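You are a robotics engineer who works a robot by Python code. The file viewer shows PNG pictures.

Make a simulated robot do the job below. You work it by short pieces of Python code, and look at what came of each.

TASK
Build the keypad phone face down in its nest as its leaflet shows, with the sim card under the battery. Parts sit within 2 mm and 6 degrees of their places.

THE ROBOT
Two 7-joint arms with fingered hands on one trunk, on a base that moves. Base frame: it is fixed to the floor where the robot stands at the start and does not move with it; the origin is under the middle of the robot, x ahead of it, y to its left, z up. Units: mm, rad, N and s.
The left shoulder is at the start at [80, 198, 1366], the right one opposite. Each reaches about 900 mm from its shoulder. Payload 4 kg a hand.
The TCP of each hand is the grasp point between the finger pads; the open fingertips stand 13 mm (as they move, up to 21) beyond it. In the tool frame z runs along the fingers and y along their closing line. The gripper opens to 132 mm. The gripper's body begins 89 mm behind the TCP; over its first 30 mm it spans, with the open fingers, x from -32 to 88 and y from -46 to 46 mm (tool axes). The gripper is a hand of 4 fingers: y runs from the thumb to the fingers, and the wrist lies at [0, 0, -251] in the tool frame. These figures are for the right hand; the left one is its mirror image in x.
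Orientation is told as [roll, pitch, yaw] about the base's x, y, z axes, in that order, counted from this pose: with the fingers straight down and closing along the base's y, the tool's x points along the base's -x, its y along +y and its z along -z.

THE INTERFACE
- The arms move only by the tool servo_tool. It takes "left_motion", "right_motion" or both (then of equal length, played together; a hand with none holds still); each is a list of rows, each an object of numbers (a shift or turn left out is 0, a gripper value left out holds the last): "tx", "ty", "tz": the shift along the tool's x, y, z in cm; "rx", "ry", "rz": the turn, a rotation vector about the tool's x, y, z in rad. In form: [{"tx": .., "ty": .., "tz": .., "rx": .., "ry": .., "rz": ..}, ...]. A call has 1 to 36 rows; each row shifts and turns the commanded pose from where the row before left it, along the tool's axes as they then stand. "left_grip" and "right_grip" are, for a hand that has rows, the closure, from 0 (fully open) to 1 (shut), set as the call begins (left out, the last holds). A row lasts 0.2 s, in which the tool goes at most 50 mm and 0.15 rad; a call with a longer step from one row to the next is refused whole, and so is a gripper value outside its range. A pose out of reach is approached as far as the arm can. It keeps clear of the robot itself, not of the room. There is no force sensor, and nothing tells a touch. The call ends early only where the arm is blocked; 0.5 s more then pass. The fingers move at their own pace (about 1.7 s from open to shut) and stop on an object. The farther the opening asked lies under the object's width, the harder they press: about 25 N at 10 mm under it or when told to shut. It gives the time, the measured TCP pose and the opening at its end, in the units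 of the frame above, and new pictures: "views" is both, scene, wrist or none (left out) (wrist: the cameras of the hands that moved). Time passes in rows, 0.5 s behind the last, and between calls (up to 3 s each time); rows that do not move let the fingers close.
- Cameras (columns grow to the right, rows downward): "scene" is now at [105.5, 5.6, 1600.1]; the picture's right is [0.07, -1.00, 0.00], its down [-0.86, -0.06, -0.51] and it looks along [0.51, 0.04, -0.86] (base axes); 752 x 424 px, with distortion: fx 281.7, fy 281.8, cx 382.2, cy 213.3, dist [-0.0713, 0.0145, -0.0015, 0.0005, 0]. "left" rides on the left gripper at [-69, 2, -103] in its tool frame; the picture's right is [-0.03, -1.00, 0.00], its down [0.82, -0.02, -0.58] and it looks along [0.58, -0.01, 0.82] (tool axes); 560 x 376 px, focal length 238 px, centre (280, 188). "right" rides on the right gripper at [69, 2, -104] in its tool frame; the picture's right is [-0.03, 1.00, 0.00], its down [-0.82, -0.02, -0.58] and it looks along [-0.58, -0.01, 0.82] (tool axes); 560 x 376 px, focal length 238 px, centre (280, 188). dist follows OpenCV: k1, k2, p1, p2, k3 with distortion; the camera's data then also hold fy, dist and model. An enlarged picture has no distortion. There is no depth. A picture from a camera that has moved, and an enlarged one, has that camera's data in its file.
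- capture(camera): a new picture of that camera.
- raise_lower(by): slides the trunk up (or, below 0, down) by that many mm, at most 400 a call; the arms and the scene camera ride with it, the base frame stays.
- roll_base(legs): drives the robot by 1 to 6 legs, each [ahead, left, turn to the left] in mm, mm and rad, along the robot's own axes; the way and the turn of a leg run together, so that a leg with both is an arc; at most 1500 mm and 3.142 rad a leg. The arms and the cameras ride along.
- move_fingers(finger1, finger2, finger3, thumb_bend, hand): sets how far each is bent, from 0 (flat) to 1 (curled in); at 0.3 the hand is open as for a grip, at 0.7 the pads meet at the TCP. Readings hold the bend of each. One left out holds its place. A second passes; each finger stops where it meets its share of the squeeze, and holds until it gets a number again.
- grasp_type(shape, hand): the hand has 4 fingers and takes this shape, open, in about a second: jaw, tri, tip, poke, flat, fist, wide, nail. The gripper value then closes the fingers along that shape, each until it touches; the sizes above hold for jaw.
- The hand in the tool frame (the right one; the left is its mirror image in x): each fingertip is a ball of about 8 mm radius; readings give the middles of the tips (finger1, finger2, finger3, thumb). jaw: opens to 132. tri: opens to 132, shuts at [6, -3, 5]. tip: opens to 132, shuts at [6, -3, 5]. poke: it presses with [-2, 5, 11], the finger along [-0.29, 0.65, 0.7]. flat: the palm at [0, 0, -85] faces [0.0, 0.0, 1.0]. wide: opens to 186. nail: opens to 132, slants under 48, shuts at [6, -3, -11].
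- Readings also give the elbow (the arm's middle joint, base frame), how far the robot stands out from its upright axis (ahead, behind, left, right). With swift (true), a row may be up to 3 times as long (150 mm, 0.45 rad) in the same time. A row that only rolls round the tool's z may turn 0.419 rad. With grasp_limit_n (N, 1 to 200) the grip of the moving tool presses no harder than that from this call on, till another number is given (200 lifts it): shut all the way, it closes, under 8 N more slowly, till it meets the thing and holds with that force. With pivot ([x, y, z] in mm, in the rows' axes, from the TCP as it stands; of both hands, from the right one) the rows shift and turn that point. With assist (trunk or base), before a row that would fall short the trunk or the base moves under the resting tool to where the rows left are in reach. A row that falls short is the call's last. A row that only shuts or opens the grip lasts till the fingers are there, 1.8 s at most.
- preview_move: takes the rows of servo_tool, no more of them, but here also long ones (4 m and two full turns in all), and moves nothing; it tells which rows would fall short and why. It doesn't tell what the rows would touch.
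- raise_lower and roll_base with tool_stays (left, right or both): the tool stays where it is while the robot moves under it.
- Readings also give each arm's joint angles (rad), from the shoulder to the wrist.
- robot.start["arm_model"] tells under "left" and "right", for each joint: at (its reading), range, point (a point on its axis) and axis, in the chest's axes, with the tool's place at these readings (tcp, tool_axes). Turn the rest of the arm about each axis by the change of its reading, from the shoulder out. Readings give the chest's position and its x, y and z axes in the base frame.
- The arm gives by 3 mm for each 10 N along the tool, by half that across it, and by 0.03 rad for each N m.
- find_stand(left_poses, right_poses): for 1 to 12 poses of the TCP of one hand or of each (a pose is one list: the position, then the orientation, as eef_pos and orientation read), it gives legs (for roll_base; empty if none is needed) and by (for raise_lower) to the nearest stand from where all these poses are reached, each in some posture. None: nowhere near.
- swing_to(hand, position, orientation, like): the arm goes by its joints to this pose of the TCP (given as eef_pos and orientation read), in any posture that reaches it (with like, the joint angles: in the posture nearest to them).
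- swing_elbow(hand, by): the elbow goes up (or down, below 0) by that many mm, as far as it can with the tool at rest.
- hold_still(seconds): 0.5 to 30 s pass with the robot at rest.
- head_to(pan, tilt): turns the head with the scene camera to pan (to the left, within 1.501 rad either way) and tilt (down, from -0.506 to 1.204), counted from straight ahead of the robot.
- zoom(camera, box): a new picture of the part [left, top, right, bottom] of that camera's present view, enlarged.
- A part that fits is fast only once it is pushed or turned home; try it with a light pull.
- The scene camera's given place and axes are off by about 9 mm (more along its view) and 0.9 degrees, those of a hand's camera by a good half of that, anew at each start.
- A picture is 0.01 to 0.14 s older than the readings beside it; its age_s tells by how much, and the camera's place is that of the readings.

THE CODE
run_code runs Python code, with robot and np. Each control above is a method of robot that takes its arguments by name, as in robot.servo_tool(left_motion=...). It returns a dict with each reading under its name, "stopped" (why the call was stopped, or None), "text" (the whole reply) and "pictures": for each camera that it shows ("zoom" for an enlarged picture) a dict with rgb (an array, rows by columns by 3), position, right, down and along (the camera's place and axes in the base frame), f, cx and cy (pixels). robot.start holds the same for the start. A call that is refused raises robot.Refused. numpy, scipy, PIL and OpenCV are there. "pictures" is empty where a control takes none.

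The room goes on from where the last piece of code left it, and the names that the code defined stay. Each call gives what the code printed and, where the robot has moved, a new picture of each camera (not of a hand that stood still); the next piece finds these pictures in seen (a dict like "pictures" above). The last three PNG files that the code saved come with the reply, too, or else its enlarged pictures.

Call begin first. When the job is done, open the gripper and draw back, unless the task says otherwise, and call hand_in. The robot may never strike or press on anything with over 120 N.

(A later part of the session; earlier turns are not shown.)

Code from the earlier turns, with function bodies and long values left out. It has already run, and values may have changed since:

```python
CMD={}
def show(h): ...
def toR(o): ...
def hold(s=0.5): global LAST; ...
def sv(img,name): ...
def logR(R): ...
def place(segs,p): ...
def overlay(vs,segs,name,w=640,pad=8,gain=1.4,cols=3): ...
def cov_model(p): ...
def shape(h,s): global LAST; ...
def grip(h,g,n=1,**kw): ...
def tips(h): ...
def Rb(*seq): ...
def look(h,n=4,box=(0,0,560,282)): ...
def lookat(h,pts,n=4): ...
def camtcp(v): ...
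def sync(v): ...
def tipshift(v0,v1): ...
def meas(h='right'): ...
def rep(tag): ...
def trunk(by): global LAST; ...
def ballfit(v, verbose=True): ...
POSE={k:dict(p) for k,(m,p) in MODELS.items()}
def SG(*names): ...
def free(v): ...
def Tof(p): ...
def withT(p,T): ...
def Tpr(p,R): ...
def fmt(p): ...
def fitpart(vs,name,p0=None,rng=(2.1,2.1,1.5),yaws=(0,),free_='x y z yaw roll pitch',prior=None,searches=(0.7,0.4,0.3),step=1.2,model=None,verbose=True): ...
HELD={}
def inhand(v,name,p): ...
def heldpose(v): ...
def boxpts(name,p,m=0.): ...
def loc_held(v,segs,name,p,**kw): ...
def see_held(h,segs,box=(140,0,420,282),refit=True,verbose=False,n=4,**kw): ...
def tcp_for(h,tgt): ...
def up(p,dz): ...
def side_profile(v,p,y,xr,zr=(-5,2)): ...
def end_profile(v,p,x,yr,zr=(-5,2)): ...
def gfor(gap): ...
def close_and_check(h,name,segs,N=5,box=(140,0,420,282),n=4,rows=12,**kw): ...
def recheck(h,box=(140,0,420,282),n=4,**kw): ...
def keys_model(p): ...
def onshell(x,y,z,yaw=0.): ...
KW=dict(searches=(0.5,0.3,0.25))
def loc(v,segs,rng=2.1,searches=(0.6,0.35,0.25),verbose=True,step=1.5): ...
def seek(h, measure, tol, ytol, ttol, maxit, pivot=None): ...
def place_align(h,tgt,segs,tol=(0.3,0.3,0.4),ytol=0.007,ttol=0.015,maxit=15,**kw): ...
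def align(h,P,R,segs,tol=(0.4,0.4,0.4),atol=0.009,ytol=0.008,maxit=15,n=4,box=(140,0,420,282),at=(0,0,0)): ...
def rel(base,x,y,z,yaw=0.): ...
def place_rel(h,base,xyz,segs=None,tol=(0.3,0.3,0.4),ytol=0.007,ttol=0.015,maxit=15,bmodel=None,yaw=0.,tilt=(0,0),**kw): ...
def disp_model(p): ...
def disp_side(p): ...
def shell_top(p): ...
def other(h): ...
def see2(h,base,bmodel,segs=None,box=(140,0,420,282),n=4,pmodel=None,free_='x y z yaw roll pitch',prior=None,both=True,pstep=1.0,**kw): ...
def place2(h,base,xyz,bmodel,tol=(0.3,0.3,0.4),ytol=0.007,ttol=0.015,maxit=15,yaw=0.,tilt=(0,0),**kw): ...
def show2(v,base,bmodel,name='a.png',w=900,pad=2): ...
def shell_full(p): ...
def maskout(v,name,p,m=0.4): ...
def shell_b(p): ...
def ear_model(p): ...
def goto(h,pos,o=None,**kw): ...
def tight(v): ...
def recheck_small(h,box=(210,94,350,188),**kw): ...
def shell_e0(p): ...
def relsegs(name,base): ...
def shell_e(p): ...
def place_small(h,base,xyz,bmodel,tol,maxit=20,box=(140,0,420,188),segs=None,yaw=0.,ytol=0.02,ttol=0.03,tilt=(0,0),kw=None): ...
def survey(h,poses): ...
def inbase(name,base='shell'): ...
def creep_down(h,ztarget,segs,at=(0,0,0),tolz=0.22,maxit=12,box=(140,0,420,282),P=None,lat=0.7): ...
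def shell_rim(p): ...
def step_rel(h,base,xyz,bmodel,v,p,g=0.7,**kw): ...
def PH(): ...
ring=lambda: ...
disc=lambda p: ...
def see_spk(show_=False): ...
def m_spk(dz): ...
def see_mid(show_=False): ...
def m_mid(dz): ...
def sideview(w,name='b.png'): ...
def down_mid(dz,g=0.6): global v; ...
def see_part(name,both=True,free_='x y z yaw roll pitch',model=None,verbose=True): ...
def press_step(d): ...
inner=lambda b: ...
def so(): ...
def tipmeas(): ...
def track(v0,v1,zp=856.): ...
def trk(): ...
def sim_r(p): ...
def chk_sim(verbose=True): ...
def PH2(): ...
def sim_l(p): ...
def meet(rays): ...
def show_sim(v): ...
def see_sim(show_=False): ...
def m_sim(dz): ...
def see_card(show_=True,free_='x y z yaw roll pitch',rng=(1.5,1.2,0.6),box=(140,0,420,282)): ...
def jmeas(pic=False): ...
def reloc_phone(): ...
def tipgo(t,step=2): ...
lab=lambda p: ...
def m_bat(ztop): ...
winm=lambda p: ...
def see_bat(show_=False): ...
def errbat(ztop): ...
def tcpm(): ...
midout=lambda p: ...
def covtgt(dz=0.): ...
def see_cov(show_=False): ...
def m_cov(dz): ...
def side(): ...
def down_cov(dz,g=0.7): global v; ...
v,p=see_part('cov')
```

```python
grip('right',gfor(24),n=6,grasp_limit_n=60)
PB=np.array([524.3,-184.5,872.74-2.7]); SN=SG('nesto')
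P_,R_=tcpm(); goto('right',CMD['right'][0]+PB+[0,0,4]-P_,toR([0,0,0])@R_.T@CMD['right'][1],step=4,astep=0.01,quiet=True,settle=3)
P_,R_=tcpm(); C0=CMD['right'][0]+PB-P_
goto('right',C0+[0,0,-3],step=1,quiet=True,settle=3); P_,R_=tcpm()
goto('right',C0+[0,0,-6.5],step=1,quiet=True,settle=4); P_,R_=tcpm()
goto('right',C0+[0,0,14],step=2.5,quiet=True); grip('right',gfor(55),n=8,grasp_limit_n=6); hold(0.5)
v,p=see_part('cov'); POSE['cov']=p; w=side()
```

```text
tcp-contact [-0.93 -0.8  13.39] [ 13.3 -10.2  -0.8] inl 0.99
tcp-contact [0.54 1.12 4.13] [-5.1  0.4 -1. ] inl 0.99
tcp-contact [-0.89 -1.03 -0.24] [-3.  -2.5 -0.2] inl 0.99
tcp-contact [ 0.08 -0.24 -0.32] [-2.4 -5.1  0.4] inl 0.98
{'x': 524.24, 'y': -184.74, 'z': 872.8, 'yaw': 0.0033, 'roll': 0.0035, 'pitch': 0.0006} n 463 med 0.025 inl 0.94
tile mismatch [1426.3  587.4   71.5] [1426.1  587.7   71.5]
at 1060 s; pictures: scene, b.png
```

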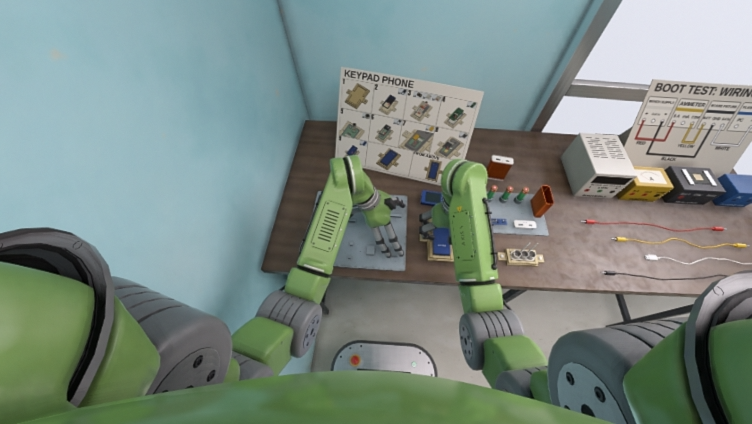

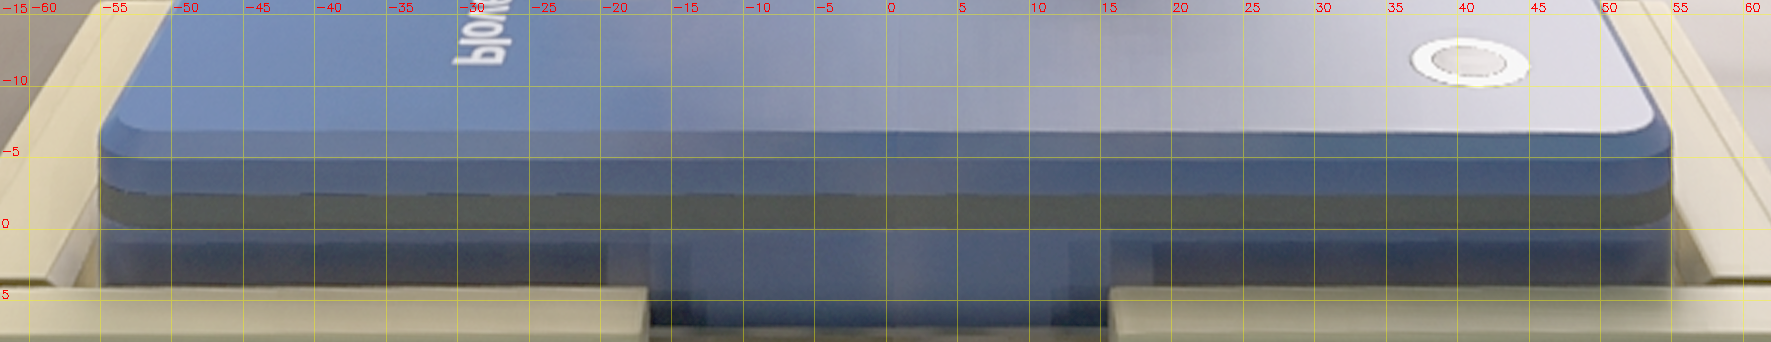

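```python
PG=np.array([p['x'],p['y']+0.1,872.78-4.95]); RG=toR([0,0,p['yaw']])
v=align('right',PG+[0,0,7],RG,SN,tol=(1.5,0.9,1.0))
v=align('right',PG,RG,SN,tol=(1.3,0.4,0.25),atol=0.008,ytol=0.007,maxit=20)
if v['ok']:
    grip('right',1.0,n=10,grasp_limit_n=8); hold(0.6); show('right')
    v,p=see_part('cov'); POSE['cov']=p; inhand(v,'cov',p)
    goto('right',CMD['right'][0]+[0,0,2.0],step=0.6,quiet=True,settle=3)
    v,p=see_cov(); print(fmt(p),v['slip']); w=side()
```

```text
0 err [ 0.57  1.37 -9.58] [ 3.6 -0.   3.8] inl 0.99
  1 err [-0.05  0.55  0.72] [4.  0.1 4. ] inl 0.97
  0 err [-0.04  0.55 -6.28] [4.  0.1 4. ] inl 0.97
  1 err [-0.29 -0.82 -0.16] [-5.  -1.4 -5.5] inl 0.97
  2 err [-0.23 -0.67  0.55] [-5.9  6.1  3.5] inl 0.96
  3 err [ 0.67 -0.04 -0.25] [-3.7 -1.1 -2.8] inl 0.97
  4 err [0.01 0.18 0.27] [ 3.5 -1.5 -2.8] inl 0.98
  5 err [ 0.18 -0.62 -0.05] [ 3.6 -1.5 -2.8] inl 0.97
  6 err [ 0.16 -0.63 -0.07] [ 3.6 -1.4 -2.8] inl 0.99
  7 err [ 0.23 -0.43 -0.41] [ 3.7 -1.4 -2.8] inl 0.99
  8 err [0.12 0.37 0.01] [3.8 2.  2.5] inl 0.99
right [ 524.9 -185.4  869.1] [-0.004 -0.003  0.002] w 40.1 | read-cmd [-3.1  0.4  7.8] [-0.009 -0.007  0.002]
{'x': 524.16, 'y': -184.9, 'z': 872.73, 'yaw': 0.0028, 'roll': 0.0014, 'pitch': 0.0012} n 346 med 0.019 inl 0.91
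  in hand [ 0.04  0.01 -4.21] [4.7 4.3 1.6]
xyz 524.36 -184.46 873.83 rpy 0.0002 0.0043 0.0020 (array([ 0.009, -0.063,  0.173]), array([-0.001,  0.002, -0.001]))
tile mismatch [1426.3  587.4   71.5] [1426.1  587.7   71.5]
at 1074 s; pictures: scene, right, b.png
```

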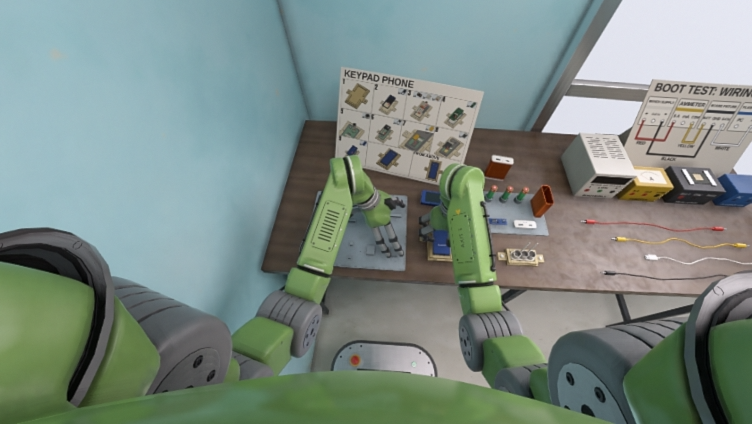

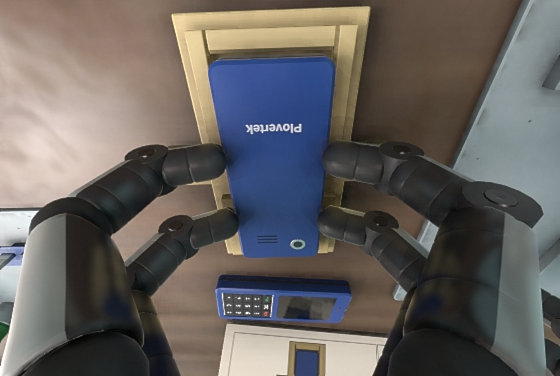

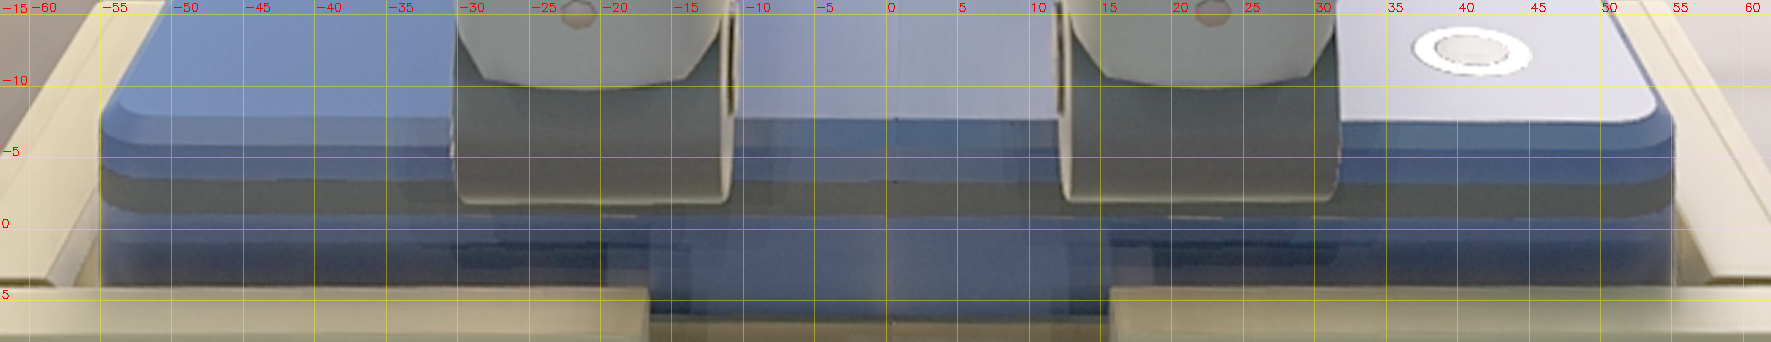

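```python
goto('right',CMD['right'][0]+[-0.4,0,-1.6],step=0.5,quiet=True,settle=3)
v,p=see_cov(); print(fmt(p))
POSE['cov']=dict(p,z=872.77,roll=0,pitch=0); HELD.pop('right',None)
grip('right',gfor(55),n=6); hold(0.6)
goto('right',CMD['right'][0]+[0,0,35],step=4,quiet=True,settle=3)
v,p=see_part('cov'); POSE['cov']=p; w=side(); print('from nest centre',np.round([p['x']-523.68,p['y']+184.59,p['z']-872.77],2))
overlay([v],np.concatenate([place(cov_model(p),p),SG('nesto')]),'a.png',w=1000,pad=4)
```

```text
xyz 523.42 -184.88 872.79 rpy -0.0005 0.0007 0.0016
{'x': 523.4, 'y': -184.87, 'z': 872.8, 'yaw': 0.001, 'roll': -0.0002, 'pitch': 0.002} n 475 med 0.024 inl 0.97
tile mismatch [1426.3  587.4   71.5] [1426.1  587.7   71.5]
from nest centre [-0.28 -0.28  0.03]
at 1081 s; pictures: scene, right, b.png, a.png
```

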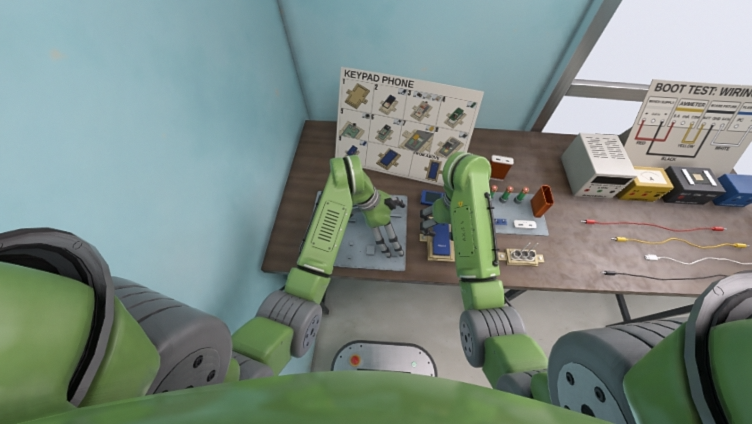

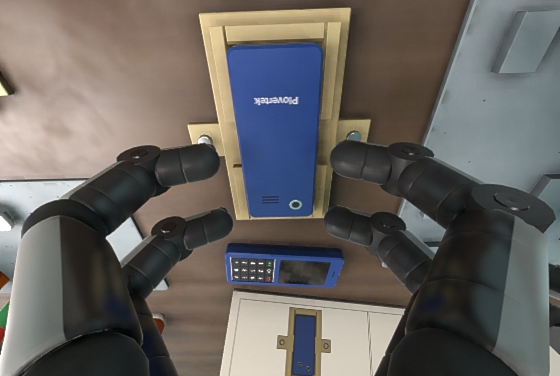

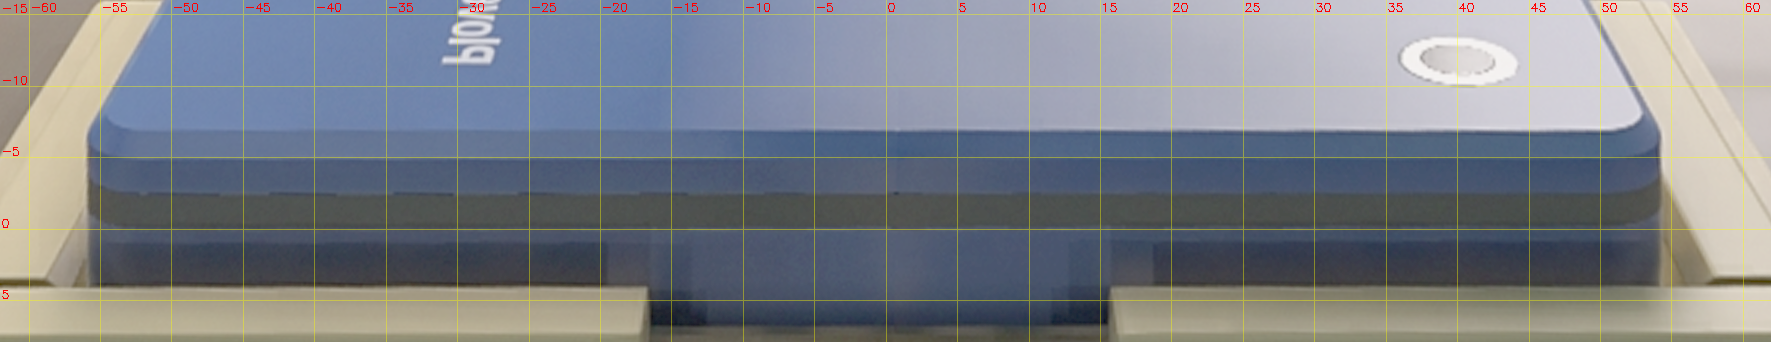

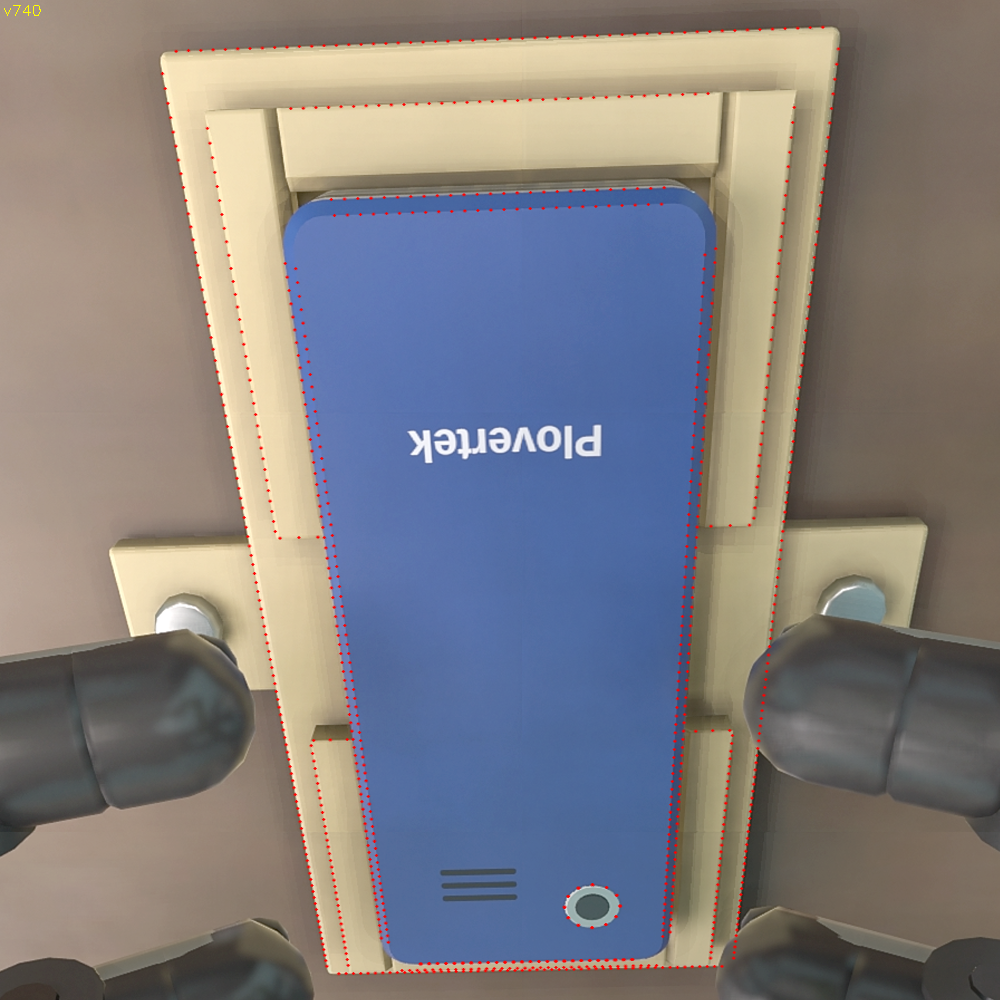

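```python
goto('left',[540,60,960],Rb(('z',1.57),('x',-0.2)),quiet=True)
goto('right',[515,-230,990],[0,0,0],quiet=True)
shape('right','jaw'); grip('right',0.0,n=6)
goto('right',[480,-400,1010],[0,0,0],quiet=True)
goto('left',[540,180,1000],Rb(('z',1.57)),quiet=True); hold(2); so(); show('left'); show('right')
a=robot.zoom(camera='scene',box=[290,150,570,308])['pictures']['zoom']['rgb']
b_=robot.zoom(camera='scene',box=[385,205,495,267])['pictures']['zoom']['rgb']
sv(np.vstack([a,b_]),'a.png'); sv(robot.start['pictures']['scene']['rgb'],'b.png')
```

```text
elbows [248.8, 163.3, 1149.5] [212.9, -271.5, 1156.9] out [559.0, 275.0, 316.0, 439.0] chest [67.5, -46.0, 1387.1]
left [539.3 180.8 998.7] [0.001 0.006 1.57 ] w 131.3 | read-cmd [-0.7  0.8 -1.3] [-0.006  0.001 -0.   ]
right [ 472.8 -397.4 1017.6] [-0.005 -0.009  0.001] w 131.9 | read-cmd [-7.2  2.6  7.6] [-0.005 -0.009  0.001]
at 1091 s; pictures: scene, right, left, a.png, b.png
```

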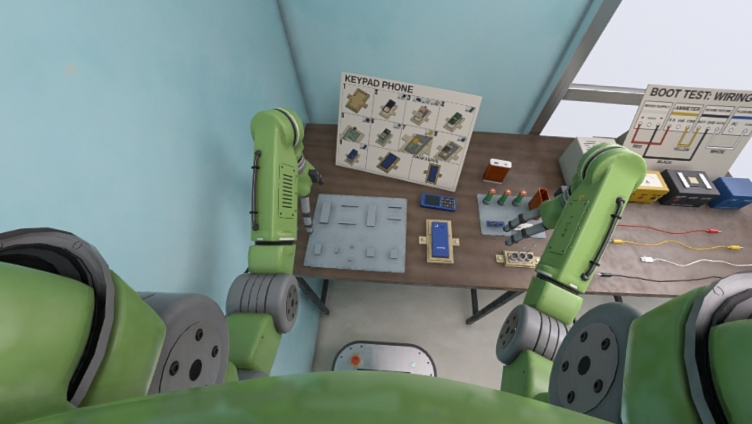

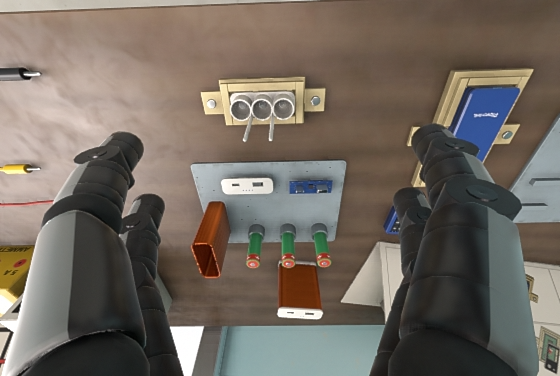

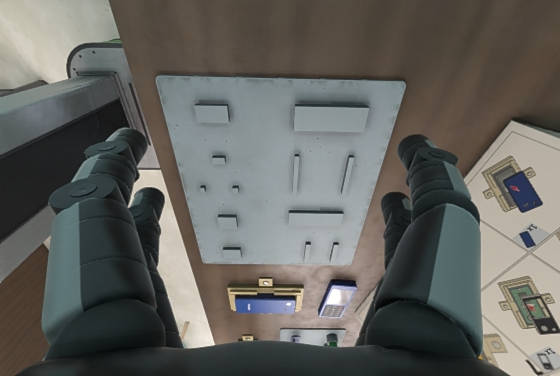

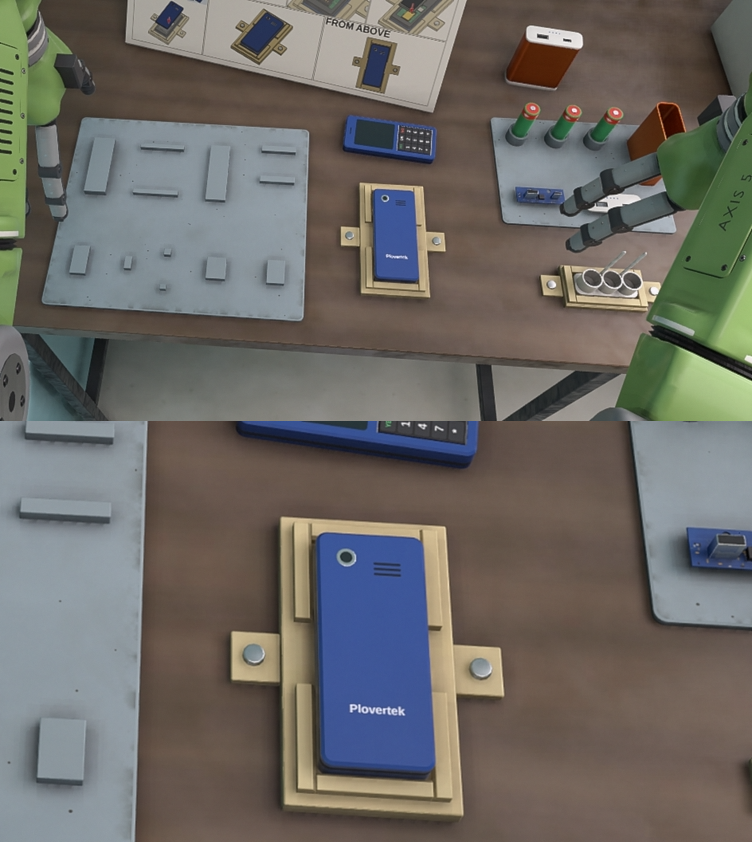

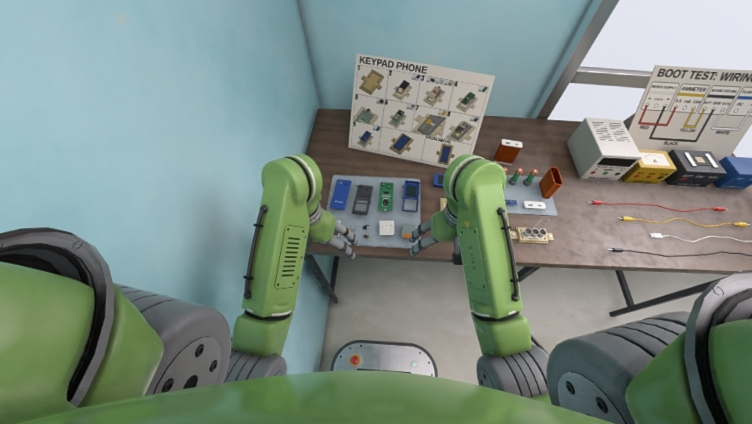

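Request:
hand_in()

```text
Handed in.
```

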